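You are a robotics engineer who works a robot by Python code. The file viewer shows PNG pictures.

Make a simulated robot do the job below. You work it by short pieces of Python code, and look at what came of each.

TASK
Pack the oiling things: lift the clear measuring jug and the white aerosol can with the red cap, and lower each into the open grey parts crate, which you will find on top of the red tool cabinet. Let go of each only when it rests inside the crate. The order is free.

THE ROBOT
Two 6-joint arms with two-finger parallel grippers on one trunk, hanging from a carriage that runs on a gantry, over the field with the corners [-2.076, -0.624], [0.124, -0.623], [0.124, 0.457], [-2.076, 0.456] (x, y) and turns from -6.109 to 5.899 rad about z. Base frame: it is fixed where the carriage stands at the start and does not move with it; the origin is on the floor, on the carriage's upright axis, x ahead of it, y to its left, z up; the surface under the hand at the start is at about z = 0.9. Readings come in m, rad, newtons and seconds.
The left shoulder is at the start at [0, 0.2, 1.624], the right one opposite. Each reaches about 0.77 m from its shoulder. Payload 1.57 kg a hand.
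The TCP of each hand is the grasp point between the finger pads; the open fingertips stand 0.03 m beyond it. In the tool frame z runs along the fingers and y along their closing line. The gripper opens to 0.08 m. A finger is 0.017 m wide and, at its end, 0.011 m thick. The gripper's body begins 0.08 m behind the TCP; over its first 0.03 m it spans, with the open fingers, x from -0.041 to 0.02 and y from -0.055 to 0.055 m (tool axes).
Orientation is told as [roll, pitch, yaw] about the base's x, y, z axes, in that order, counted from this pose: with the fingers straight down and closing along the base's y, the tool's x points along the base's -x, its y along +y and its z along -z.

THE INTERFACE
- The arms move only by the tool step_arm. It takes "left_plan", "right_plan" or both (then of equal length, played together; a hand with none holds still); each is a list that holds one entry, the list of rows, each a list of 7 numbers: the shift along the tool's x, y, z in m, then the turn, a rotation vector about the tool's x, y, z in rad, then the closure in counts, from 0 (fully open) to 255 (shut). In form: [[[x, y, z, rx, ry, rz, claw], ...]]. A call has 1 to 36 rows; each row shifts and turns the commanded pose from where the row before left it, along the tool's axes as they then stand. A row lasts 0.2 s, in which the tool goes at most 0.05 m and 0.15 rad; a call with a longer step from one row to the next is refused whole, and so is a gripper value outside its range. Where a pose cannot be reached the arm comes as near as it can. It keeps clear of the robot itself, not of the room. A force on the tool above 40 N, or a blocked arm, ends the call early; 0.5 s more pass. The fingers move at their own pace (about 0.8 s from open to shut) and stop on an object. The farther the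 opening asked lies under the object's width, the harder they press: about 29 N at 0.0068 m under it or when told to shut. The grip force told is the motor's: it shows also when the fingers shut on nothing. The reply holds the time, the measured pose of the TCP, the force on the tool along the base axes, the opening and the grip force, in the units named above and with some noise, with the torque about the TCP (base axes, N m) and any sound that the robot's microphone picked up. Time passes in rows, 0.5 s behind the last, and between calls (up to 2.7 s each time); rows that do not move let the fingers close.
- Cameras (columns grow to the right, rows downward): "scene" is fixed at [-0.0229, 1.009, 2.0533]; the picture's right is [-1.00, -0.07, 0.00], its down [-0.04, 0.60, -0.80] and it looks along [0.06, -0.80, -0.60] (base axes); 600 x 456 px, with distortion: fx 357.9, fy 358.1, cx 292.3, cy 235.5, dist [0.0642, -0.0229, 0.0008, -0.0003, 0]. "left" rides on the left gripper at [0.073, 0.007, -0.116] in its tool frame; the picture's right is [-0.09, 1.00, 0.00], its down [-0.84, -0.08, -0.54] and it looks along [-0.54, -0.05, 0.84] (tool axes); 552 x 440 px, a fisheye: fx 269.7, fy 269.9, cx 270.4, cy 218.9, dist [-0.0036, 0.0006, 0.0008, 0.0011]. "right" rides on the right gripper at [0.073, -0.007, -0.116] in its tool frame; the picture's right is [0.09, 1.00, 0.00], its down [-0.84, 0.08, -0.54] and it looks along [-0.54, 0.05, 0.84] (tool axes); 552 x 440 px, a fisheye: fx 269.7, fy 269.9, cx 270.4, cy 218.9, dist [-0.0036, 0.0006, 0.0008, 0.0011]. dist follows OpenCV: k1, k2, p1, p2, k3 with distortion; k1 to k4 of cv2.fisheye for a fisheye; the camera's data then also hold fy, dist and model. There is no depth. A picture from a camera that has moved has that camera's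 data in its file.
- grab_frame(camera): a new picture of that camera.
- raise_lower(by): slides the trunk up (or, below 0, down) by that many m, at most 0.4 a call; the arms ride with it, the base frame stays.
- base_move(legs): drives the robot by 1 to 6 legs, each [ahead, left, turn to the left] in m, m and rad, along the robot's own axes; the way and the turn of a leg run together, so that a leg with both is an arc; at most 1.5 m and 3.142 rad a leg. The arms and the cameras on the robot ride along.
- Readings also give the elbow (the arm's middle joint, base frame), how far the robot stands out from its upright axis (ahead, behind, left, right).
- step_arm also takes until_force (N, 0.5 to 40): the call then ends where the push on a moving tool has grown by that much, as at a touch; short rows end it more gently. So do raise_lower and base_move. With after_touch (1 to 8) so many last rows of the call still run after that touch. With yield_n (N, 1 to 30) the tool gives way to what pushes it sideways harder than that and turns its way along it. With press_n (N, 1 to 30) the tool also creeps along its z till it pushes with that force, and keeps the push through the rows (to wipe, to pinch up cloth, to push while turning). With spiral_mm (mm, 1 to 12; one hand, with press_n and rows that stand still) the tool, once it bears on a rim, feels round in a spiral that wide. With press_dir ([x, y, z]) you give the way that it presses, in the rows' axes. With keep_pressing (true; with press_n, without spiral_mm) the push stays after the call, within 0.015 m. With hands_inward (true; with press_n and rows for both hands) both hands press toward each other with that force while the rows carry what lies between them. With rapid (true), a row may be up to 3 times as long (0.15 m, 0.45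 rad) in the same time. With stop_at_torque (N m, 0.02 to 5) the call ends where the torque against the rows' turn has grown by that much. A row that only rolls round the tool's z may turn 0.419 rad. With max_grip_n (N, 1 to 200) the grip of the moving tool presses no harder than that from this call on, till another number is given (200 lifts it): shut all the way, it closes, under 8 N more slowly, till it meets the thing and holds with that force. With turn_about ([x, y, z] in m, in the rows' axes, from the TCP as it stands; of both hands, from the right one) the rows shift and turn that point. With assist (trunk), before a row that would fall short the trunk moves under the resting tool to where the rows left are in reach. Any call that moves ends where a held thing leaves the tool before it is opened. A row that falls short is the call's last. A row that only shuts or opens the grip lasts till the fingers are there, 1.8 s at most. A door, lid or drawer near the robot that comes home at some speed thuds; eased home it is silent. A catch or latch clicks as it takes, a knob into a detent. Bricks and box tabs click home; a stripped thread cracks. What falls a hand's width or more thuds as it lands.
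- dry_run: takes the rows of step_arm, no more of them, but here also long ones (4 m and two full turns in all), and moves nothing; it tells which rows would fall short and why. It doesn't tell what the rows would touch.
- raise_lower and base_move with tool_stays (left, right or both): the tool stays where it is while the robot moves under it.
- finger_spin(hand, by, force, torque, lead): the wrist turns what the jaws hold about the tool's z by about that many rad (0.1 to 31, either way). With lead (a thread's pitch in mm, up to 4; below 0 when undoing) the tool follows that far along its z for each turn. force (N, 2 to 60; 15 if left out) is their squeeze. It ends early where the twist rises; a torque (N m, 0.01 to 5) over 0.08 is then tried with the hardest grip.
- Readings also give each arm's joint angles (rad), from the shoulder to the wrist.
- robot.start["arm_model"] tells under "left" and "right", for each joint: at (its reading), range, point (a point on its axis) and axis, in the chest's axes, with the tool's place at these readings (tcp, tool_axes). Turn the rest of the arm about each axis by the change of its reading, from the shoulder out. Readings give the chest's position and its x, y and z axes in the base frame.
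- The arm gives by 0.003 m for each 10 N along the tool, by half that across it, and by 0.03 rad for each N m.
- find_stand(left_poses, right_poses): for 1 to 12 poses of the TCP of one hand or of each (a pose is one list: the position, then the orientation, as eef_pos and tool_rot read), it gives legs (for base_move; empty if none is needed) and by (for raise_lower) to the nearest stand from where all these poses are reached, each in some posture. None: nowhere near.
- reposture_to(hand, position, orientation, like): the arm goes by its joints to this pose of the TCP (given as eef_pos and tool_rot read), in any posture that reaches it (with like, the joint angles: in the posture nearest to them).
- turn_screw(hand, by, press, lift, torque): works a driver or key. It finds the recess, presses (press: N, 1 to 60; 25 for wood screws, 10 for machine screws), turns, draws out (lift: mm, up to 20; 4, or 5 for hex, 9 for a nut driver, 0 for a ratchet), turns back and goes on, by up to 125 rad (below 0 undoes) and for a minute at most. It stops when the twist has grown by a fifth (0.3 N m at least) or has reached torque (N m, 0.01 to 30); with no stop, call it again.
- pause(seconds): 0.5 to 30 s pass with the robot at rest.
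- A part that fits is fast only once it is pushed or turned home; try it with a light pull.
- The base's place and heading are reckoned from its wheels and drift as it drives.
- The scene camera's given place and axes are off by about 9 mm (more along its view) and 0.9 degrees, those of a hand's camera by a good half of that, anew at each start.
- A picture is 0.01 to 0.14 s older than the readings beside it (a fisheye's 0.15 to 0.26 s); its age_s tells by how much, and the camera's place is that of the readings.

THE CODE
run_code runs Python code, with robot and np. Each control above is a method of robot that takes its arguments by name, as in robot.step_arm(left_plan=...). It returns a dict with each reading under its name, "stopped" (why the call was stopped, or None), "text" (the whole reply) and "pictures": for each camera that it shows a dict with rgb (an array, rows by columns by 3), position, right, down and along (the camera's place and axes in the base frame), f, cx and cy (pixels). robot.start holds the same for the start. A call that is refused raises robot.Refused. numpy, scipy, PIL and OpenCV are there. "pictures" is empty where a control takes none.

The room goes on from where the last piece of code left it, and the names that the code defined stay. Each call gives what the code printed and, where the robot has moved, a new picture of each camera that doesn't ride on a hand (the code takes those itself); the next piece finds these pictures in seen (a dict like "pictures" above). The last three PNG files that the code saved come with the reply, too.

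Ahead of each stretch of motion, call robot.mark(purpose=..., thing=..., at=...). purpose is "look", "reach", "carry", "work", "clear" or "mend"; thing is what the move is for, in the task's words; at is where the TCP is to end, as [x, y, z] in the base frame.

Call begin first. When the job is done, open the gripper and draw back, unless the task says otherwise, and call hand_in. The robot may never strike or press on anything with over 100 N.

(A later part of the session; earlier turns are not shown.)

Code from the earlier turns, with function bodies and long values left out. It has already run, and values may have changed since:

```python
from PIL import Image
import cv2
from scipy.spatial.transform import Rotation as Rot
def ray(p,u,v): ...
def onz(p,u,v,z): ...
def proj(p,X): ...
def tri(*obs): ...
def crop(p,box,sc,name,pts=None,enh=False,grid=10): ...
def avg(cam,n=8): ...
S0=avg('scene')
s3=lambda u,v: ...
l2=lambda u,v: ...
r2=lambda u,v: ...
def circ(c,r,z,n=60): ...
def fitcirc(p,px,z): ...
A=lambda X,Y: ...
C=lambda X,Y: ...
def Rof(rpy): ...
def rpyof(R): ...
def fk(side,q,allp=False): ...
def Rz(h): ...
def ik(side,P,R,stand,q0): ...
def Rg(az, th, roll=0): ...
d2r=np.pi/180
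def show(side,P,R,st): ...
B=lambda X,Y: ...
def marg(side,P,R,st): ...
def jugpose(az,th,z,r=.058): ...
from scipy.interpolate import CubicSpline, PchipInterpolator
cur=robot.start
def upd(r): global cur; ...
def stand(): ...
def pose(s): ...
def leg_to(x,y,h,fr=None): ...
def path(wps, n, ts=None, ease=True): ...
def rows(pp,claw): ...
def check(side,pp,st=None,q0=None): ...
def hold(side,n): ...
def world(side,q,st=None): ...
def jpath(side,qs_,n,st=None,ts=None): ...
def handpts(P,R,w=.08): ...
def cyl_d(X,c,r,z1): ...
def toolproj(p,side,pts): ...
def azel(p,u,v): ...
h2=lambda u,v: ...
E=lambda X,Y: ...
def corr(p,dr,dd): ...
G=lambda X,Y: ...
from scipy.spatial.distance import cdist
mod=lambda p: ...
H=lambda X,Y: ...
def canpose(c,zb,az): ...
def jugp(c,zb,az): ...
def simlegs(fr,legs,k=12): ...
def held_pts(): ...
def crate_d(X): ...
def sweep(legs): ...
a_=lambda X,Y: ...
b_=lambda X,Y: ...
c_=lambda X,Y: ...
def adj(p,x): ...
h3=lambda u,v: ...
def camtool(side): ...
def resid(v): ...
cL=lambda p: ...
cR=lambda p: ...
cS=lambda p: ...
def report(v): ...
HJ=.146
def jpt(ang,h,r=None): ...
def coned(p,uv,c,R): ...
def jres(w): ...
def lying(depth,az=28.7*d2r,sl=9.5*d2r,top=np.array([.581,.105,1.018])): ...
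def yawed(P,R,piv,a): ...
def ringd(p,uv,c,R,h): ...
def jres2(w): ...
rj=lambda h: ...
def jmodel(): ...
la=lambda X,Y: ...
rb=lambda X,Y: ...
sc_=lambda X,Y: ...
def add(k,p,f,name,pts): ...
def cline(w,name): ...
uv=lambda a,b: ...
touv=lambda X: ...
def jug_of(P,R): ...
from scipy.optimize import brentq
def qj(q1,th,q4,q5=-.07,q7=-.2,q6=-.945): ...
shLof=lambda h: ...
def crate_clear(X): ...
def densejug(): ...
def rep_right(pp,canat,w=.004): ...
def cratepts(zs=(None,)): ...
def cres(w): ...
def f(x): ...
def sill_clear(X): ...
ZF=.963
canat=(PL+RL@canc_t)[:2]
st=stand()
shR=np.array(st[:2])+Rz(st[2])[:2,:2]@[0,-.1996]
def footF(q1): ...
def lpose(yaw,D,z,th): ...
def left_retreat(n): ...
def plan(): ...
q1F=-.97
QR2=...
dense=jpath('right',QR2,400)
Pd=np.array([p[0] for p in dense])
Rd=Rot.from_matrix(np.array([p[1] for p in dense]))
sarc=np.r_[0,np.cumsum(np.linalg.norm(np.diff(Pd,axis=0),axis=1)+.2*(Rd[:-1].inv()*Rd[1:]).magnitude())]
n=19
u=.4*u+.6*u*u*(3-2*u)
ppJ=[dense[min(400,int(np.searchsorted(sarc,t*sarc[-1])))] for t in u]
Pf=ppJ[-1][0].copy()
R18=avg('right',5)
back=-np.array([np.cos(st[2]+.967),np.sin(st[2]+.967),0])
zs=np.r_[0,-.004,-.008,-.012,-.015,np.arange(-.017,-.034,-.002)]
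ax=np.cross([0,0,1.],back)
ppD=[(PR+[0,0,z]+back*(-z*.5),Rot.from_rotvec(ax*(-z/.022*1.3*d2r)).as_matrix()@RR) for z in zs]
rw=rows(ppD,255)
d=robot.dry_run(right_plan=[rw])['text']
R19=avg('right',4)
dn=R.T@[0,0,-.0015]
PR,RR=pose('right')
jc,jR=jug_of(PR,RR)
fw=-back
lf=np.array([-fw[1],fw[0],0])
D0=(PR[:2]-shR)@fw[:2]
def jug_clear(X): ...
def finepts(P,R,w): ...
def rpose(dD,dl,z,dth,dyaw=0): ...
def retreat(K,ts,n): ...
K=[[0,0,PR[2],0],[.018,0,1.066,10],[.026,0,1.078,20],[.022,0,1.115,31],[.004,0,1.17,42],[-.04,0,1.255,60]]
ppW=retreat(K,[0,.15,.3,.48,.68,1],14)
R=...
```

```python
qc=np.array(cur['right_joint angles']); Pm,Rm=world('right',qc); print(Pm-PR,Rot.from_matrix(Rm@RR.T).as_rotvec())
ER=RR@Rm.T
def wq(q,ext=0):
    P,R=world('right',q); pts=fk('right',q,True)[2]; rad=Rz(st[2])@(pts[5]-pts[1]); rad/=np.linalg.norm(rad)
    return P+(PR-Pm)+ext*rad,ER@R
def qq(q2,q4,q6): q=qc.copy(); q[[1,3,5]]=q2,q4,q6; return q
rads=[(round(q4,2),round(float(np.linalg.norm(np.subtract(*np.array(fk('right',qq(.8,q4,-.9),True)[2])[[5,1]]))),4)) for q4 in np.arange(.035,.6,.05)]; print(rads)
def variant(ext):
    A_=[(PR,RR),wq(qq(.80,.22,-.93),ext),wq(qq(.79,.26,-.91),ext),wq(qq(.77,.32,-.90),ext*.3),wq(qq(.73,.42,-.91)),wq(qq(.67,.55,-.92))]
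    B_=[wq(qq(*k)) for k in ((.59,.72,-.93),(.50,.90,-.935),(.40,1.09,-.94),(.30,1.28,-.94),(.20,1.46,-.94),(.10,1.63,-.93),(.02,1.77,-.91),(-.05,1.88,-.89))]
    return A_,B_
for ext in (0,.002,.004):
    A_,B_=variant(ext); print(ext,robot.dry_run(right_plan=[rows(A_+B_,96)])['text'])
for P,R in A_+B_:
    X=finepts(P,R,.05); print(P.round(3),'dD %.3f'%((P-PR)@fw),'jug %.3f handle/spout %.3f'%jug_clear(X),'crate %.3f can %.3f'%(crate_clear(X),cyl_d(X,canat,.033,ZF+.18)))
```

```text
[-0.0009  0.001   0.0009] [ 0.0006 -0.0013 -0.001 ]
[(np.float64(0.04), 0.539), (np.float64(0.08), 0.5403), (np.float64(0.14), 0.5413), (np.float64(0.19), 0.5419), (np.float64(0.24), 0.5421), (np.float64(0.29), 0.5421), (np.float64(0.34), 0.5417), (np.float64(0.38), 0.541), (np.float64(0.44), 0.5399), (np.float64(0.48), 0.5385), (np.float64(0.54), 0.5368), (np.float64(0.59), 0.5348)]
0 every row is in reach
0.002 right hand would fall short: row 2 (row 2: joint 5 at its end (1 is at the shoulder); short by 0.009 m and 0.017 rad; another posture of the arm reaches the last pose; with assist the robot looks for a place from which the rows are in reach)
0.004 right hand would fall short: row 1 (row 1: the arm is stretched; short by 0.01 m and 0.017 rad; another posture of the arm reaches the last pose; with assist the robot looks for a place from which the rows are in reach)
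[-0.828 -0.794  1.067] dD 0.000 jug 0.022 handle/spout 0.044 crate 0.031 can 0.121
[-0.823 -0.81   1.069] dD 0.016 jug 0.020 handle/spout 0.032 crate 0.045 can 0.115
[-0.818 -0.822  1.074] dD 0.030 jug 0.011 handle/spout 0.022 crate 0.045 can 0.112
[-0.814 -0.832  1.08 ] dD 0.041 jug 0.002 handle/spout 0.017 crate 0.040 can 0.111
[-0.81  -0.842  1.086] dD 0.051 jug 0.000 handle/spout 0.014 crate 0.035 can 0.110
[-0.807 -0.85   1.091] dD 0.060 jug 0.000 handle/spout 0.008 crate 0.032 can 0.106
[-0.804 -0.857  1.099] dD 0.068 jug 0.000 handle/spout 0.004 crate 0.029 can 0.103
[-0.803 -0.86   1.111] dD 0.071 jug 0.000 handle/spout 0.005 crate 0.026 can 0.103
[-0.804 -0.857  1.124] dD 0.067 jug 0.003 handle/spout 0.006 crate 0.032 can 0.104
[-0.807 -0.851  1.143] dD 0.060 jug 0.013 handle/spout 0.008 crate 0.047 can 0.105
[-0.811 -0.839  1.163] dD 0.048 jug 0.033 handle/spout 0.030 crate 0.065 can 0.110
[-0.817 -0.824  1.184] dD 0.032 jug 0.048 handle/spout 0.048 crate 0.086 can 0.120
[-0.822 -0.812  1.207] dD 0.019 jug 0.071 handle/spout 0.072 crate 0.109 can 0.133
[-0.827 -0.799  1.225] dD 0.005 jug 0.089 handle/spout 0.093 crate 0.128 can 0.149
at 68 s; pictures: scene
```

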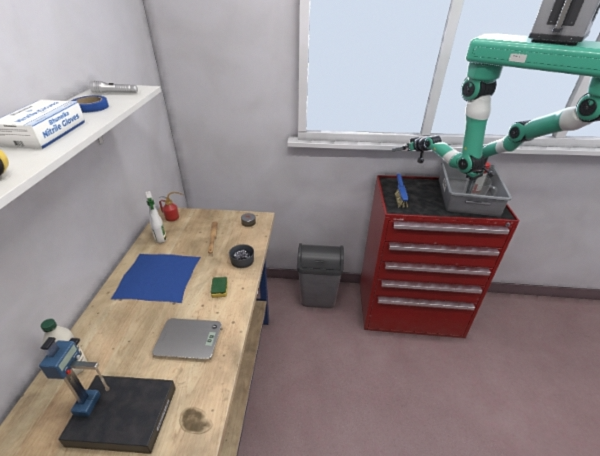

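```python
def node(q4,dD,q6=-.935,dl=0.):
    q2=brentq(lambda a:(wq(qq(a,q4,q6))[0]-PR)@fw-dD,-.6,1.0); P,R=wq(qq(q2,q4,q6)); return P+lf*dl,R
spec=[(.21,.004,-.93,0),(.27,.011,-.925,0),(.34,.017,-.925,0),(.43,.021,-.93,-.001),(.55,.024,-.935,-.002),(.71,.025,-.935,-.003),(.89,.025,-.935,-.003),(1.08,.024,-.935,-.003),(1.27,.021,-.935,-.003),(1.45,.015,-.935,-.002),(1.62,.005,-.93,0),(1.77,-.008,-.92,0),(1.89,-.022,-.905,0),(1.97,-.033,-.89,0),(2.0,-.037,-.885,0)]
ppW=[(PR,RR)]+[node(*s_) for s_ in spec]
def finepts2(P,R,w):
    k=[[x,s*(w/2+t),-.062] for s in(-1,1) for x in(-.013,.013) for t in(0,.012,.025)]; return np.r_[finepts(P,R,w),P+np.array(k)@R.T]
for P,R in ppW:
    X=finepts2(P,R,.056); print(P.round(3),'th %2.0f'%np.degrees(np.arccos(-R[2,2])),'jug %.3f handle/spout %.3f'%jug_clear(X),'crate %.3f can %.3f'%(crate_clear(X),cyl_d(X,canat,.033,ZF+.18)))
rw=np.array(rows(ppW,76)); print(np.linalg.norm(rw[:,:3],axis=1).max(),np.linalg.norm(rw[:,3:6],axis=1).max())
print(robot.dry_run(right_plan=[rw.tolist()])['text'])
```

```text
[-0.828 -0.794  1.067] th  5 jug 0.024 handle/spout 0.044 crate 0.029 can 0.121
[-0.827 -0.798  1.065] th  6 jug 0.026 handle/spout 0.042 crate 0.032 can 0.119
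[-0.825 -0.805  1.065] th  7 jug 0.025 handle/spout 0.039 crate 0.038 can 0.117
[-0.823 -0.81   1.064] th  9 jug 0.021 handle/spout 0.035 crate 0.042 can 0.116
[-0.822 -0.814  1.063] th 11 jug 0.019 handle/spout 0.034 crate 0.045 can 0.115
[-0.822 -0.817  1.062] th 14 jug 0.017 handle/spout 0.034 crate 0.046 can 0.115
[-0.822 -0.819  1.063] th 17 jug 0.016 handle/spout 0.036 crate 0.043 can 0.117
[-0.822 -0.819  1.07 ] th 22 jug 0.015 handle/spout 0.037 crate 0.043 can 0.116
[-0.823 -0.818  1.084] th 27 jug 0.016 handle/spout 0.035 crate 0.047 can 0.116
[-0.824 -0.815  1.105] th 32 jug 0.018 handle/spout 0.031 crate 0.049 can 0.116
[-0.825 -0.809  1.13 ] th 38 jug 0.017 handle/spout 0.028 crate 0.055 can 0.120
[-0.827 -0.799  1.156] th 42 jug 0.023 handle/spout 0.045 crate 0.073 can 0.127
[-0.832 -0.787  1.181] th 47 jug 0.045 handle/spout 0.069 crate 0.085 can 0.139
[-0.837 -0.774  1.201] th 50 jug 0.065 handle/spout 0.090 crate 0.097 can 0.154
[-0.84  -0.763  1.215] th 53 jug 0.080 handle/spout 0.106 crate 0.107 can 0.167
[-0.842 -0.76   1.221] th 53 jug 0.086 handle/spout 0.113 crate 0.112 can 0.171
0.028104606753687884 0.09389605484677116
every row is in reach
at 68 s; pictures: scene
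```

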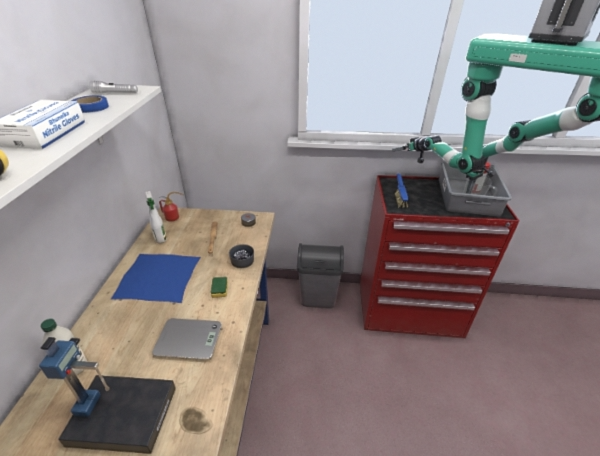

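```python
rw=rows(ppW,[76]*12+[0]*3)
first=[[0,0,0,0,0,0,76],[0,0,0,0,0,0,76]]+rw[:5]
d=robot.dry_run(right_plan=[first])['text']; assert 'every row' in d
robot.mark(purpose='clear',thing='clear measuring jug',at=[float(x) for x in ppW[-1][0]])
r=upd(robot.step_arm(right_plan=[first]))
P,R=pose('right'); print(P-ppW[5][0],Rot.from_matrix(R@ppW[5][1].T).as_rotvec())
if r['stopped'] is None and r['right_joint angles'][3]>.35 and np.linalg.norm(P-ppW[5][0])<.006:
    d=robot.dry_run(right_plan=[rw[5:]])['text']; print(d); assert 'every row' in d
    r=upd(robot.step_arm(right_plan=[rw[5:]]))
R20=avg('right',4); S20=avg('scene',10)
Image.fromarray(R20['rgb']).resize((1104,880),Image.LANCZOS).save('a.png')
crop(S20,(420,130,540,230),9,'b.png',enh=True)
```

```text
stopped: None | t 70.3 | stand [-0.8083 -0.4982 -2.165   1.6339]
  left [-0.4685, -0.9237, 1.238] [-0.01, -1.085, -1.053] F [-0.8, 0.7, 0.2] M [-0.03, 0.0, 0.0] w 0.0803 0.0 q [1.103, -0.368, 0.0, 2.101, 0.003, -0.648, 0.002]
  right [-0.8221, -0.8165, 1.0602] [-0.124, -0.207, -0.947] F [0.3, 0.5, 0.1] M [-0.03, -0.01, 0.0] w 0.0568 0.0 q [-0.967, 0.616, 0.0, 0.538, -0.086, -0.923, -0.194]
  > right joints allow a turn about the tool's z of: [3.142, -2.793]
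[-0.0002  0.0009 -0.0021] [-0.0022  0.0008  0.0025]
every row is in reach
stopped: None | t 72.8 | stand [-0.8083 -0.4982 -2.165   1.6339]
  left [-0.4685, -0.9237, 1.238] [-0.01, -1.085, -1.053] F [0.9, -0.8, -0.5] M [-0.02, -0.02, -0.01] w 0.0803 0.1 q [1.103, -0.368, 0.0, 2.101, 0.003, -0.648, 0.002]
  right [-0.8413, -0.7593, 1.2176] [-0.378, -0.879, -0.802] F [-0.4, -0.1, -0.6] M [0.01, 0.01, -0.02] w 0.0798 0.0 q [-0.974, -0.183, 0.0, 1.995, -0.091, -0.88, -0.187]
  > right joints allow a turn about the tool's z of: [3.142, -2.793]
at 73 s; pictures: scene, a.png, b.png
```

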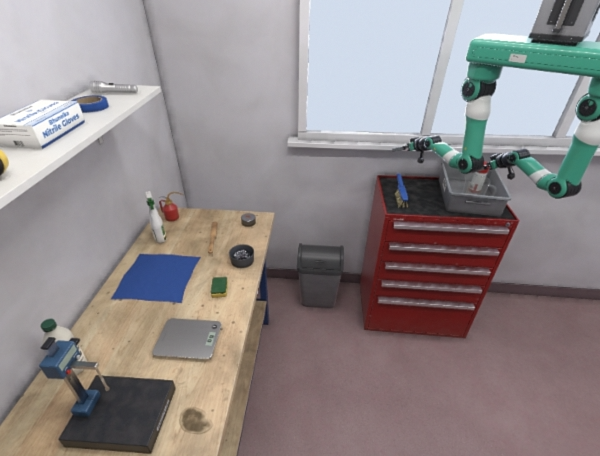

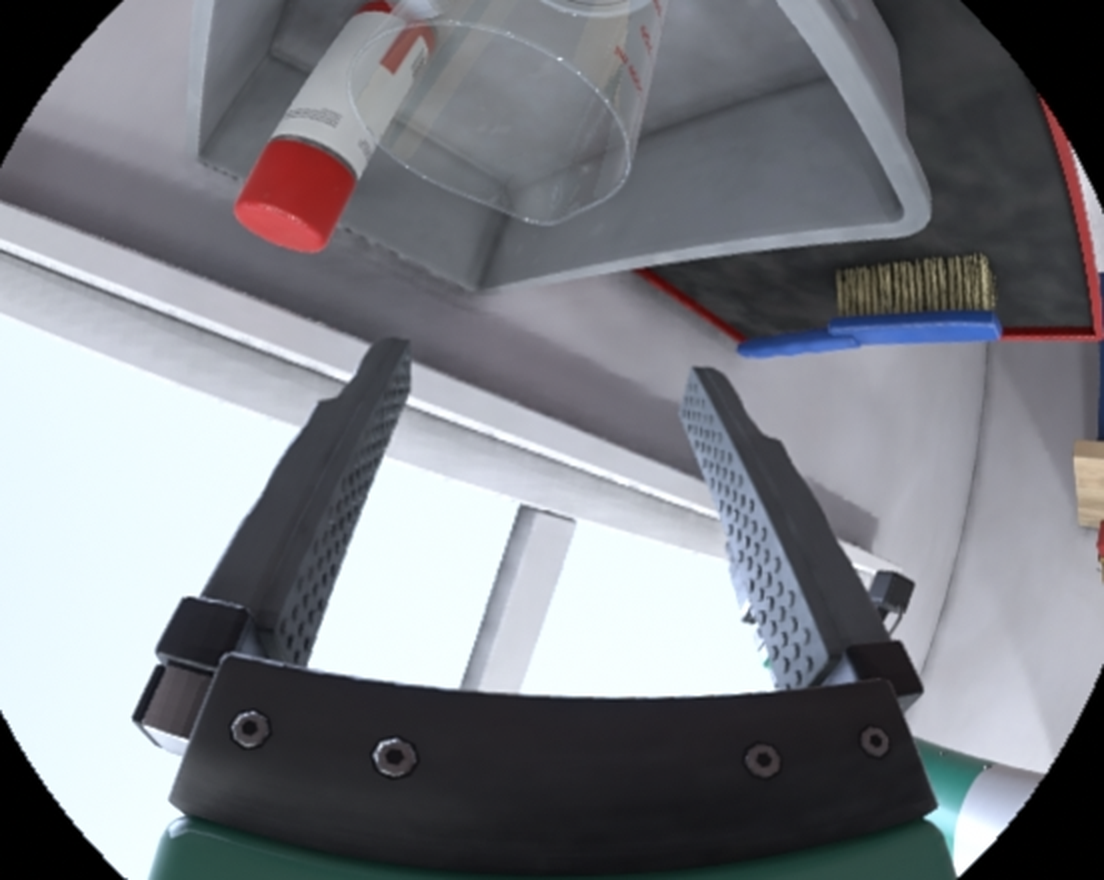

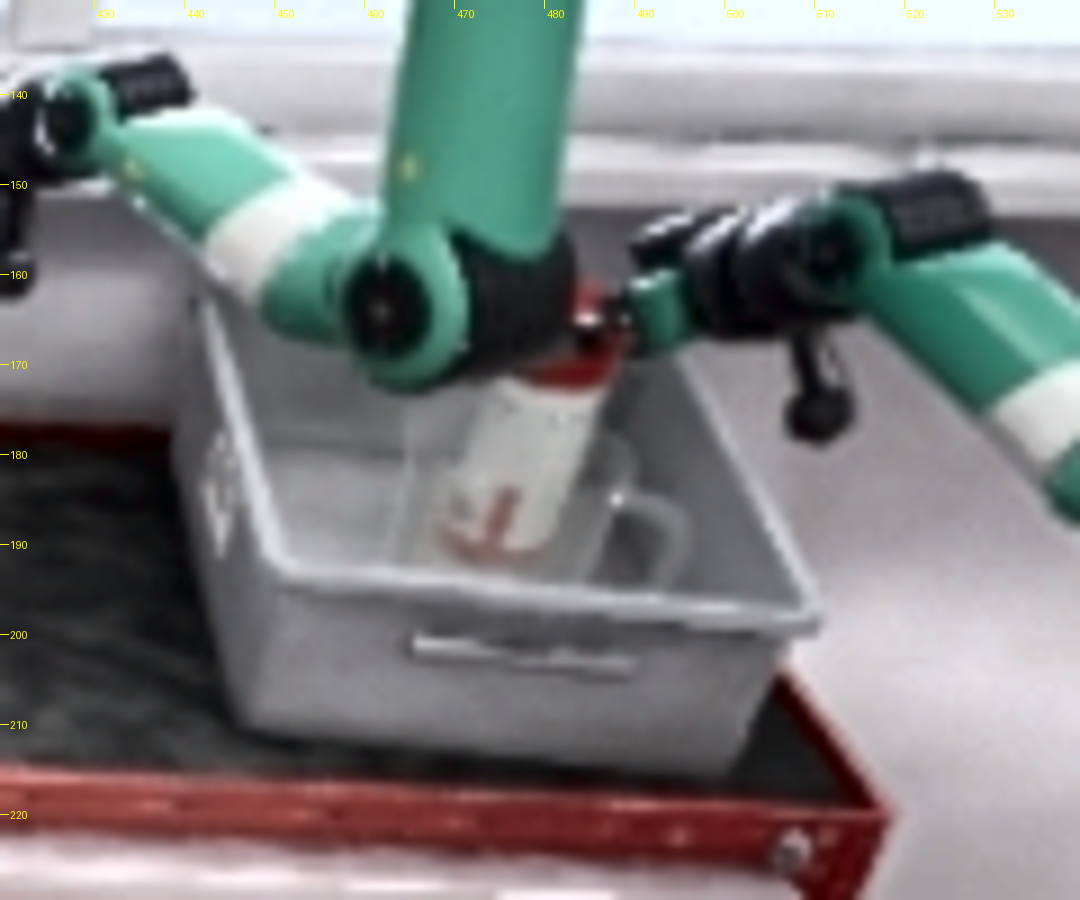

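```python
g0=cv2.cvtColor(S0['rgb'],cv2.COLOR_RGB2GRAY).astype(np.float32); g1=cv2.cvtColor(S20['rgb'],cv2.COLOR_RGB2GRAY).astype(np.float32)
for nm,(x0,y0,x1,y1) in dict(bottle=(38,315,60,336),gauge=(38,338,112,418),scale=(150,335,205,362),cloth=(112,250,203,288),spray=(143,188,170,246),oilcan=(156,188,186,224),brush=(392,171,412,209),crate=(444,195,512,217)).items():
    m=cv2.matchTemplate(g1[y0-5:y1+5,x0-5:x1+5],g0[y0:y1,x0:x1],cv2.TM_CCOEFF_NORMED); i=np.unravel_index(m.argmax(),m.shape); print(nm,'shift px',(int(i[1])-5,int(i[0])-5),round(float(m.max()),2))
Image.fromarray(np.hstack([S0['rgb'][160:456,0:300],S20['rgb'][160:456,0:300]])).resize((1500,740),Image.LANCZOS).save('a.png')
```

```text
bottle shift px (0, 0) 1.0
gauge shift px (0, 0) 0.99
scale shift px (0, 0) 0.99
cloth shift px (0, 0) 1.0
spray shift px (0, 0) 0.99
oilcan shift px (0, 0) 0.99
brush shift px (0, 0) 0.94
crate shift px (0, 0) 0.99
at 73 s; pictures: a.png
```

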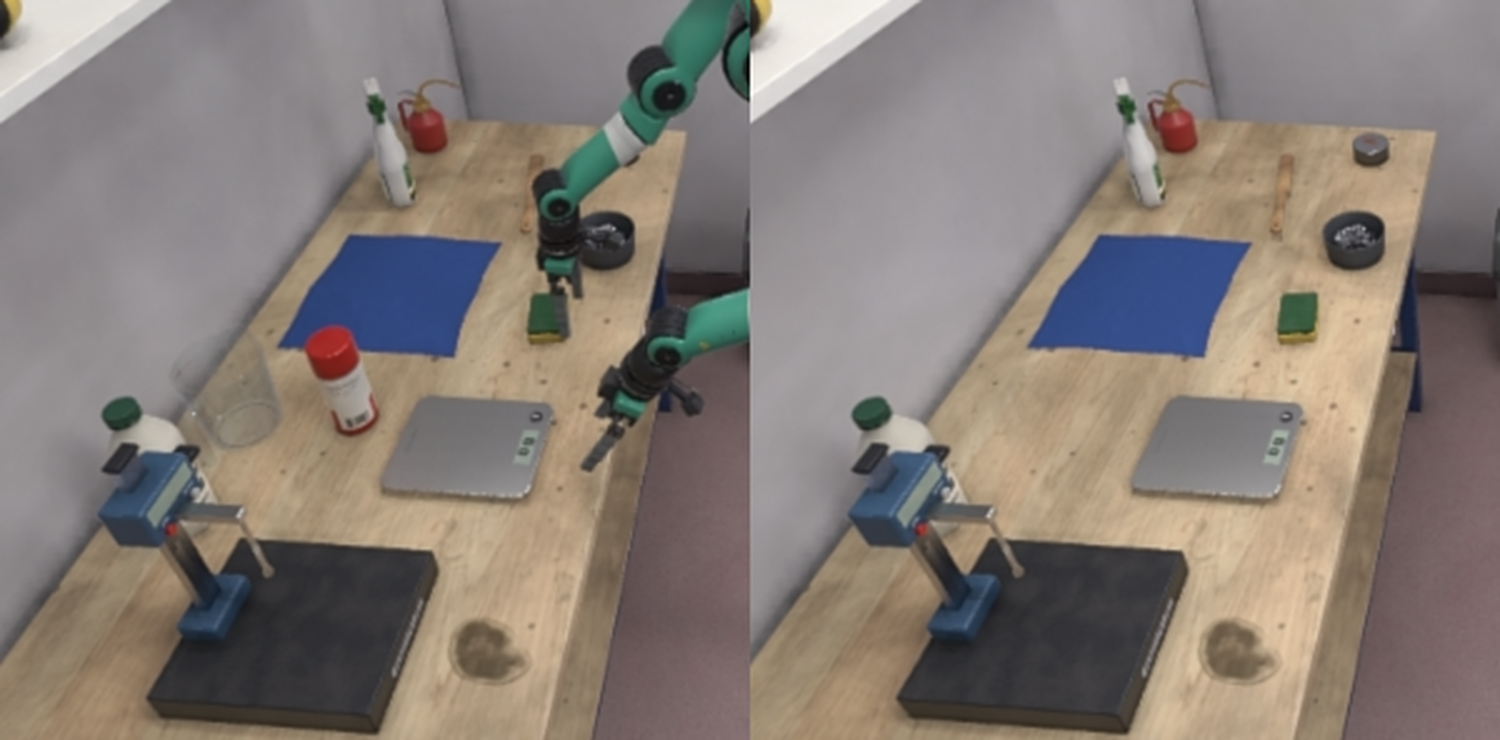

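Request:
hand_in()

```text
Handed in.
```

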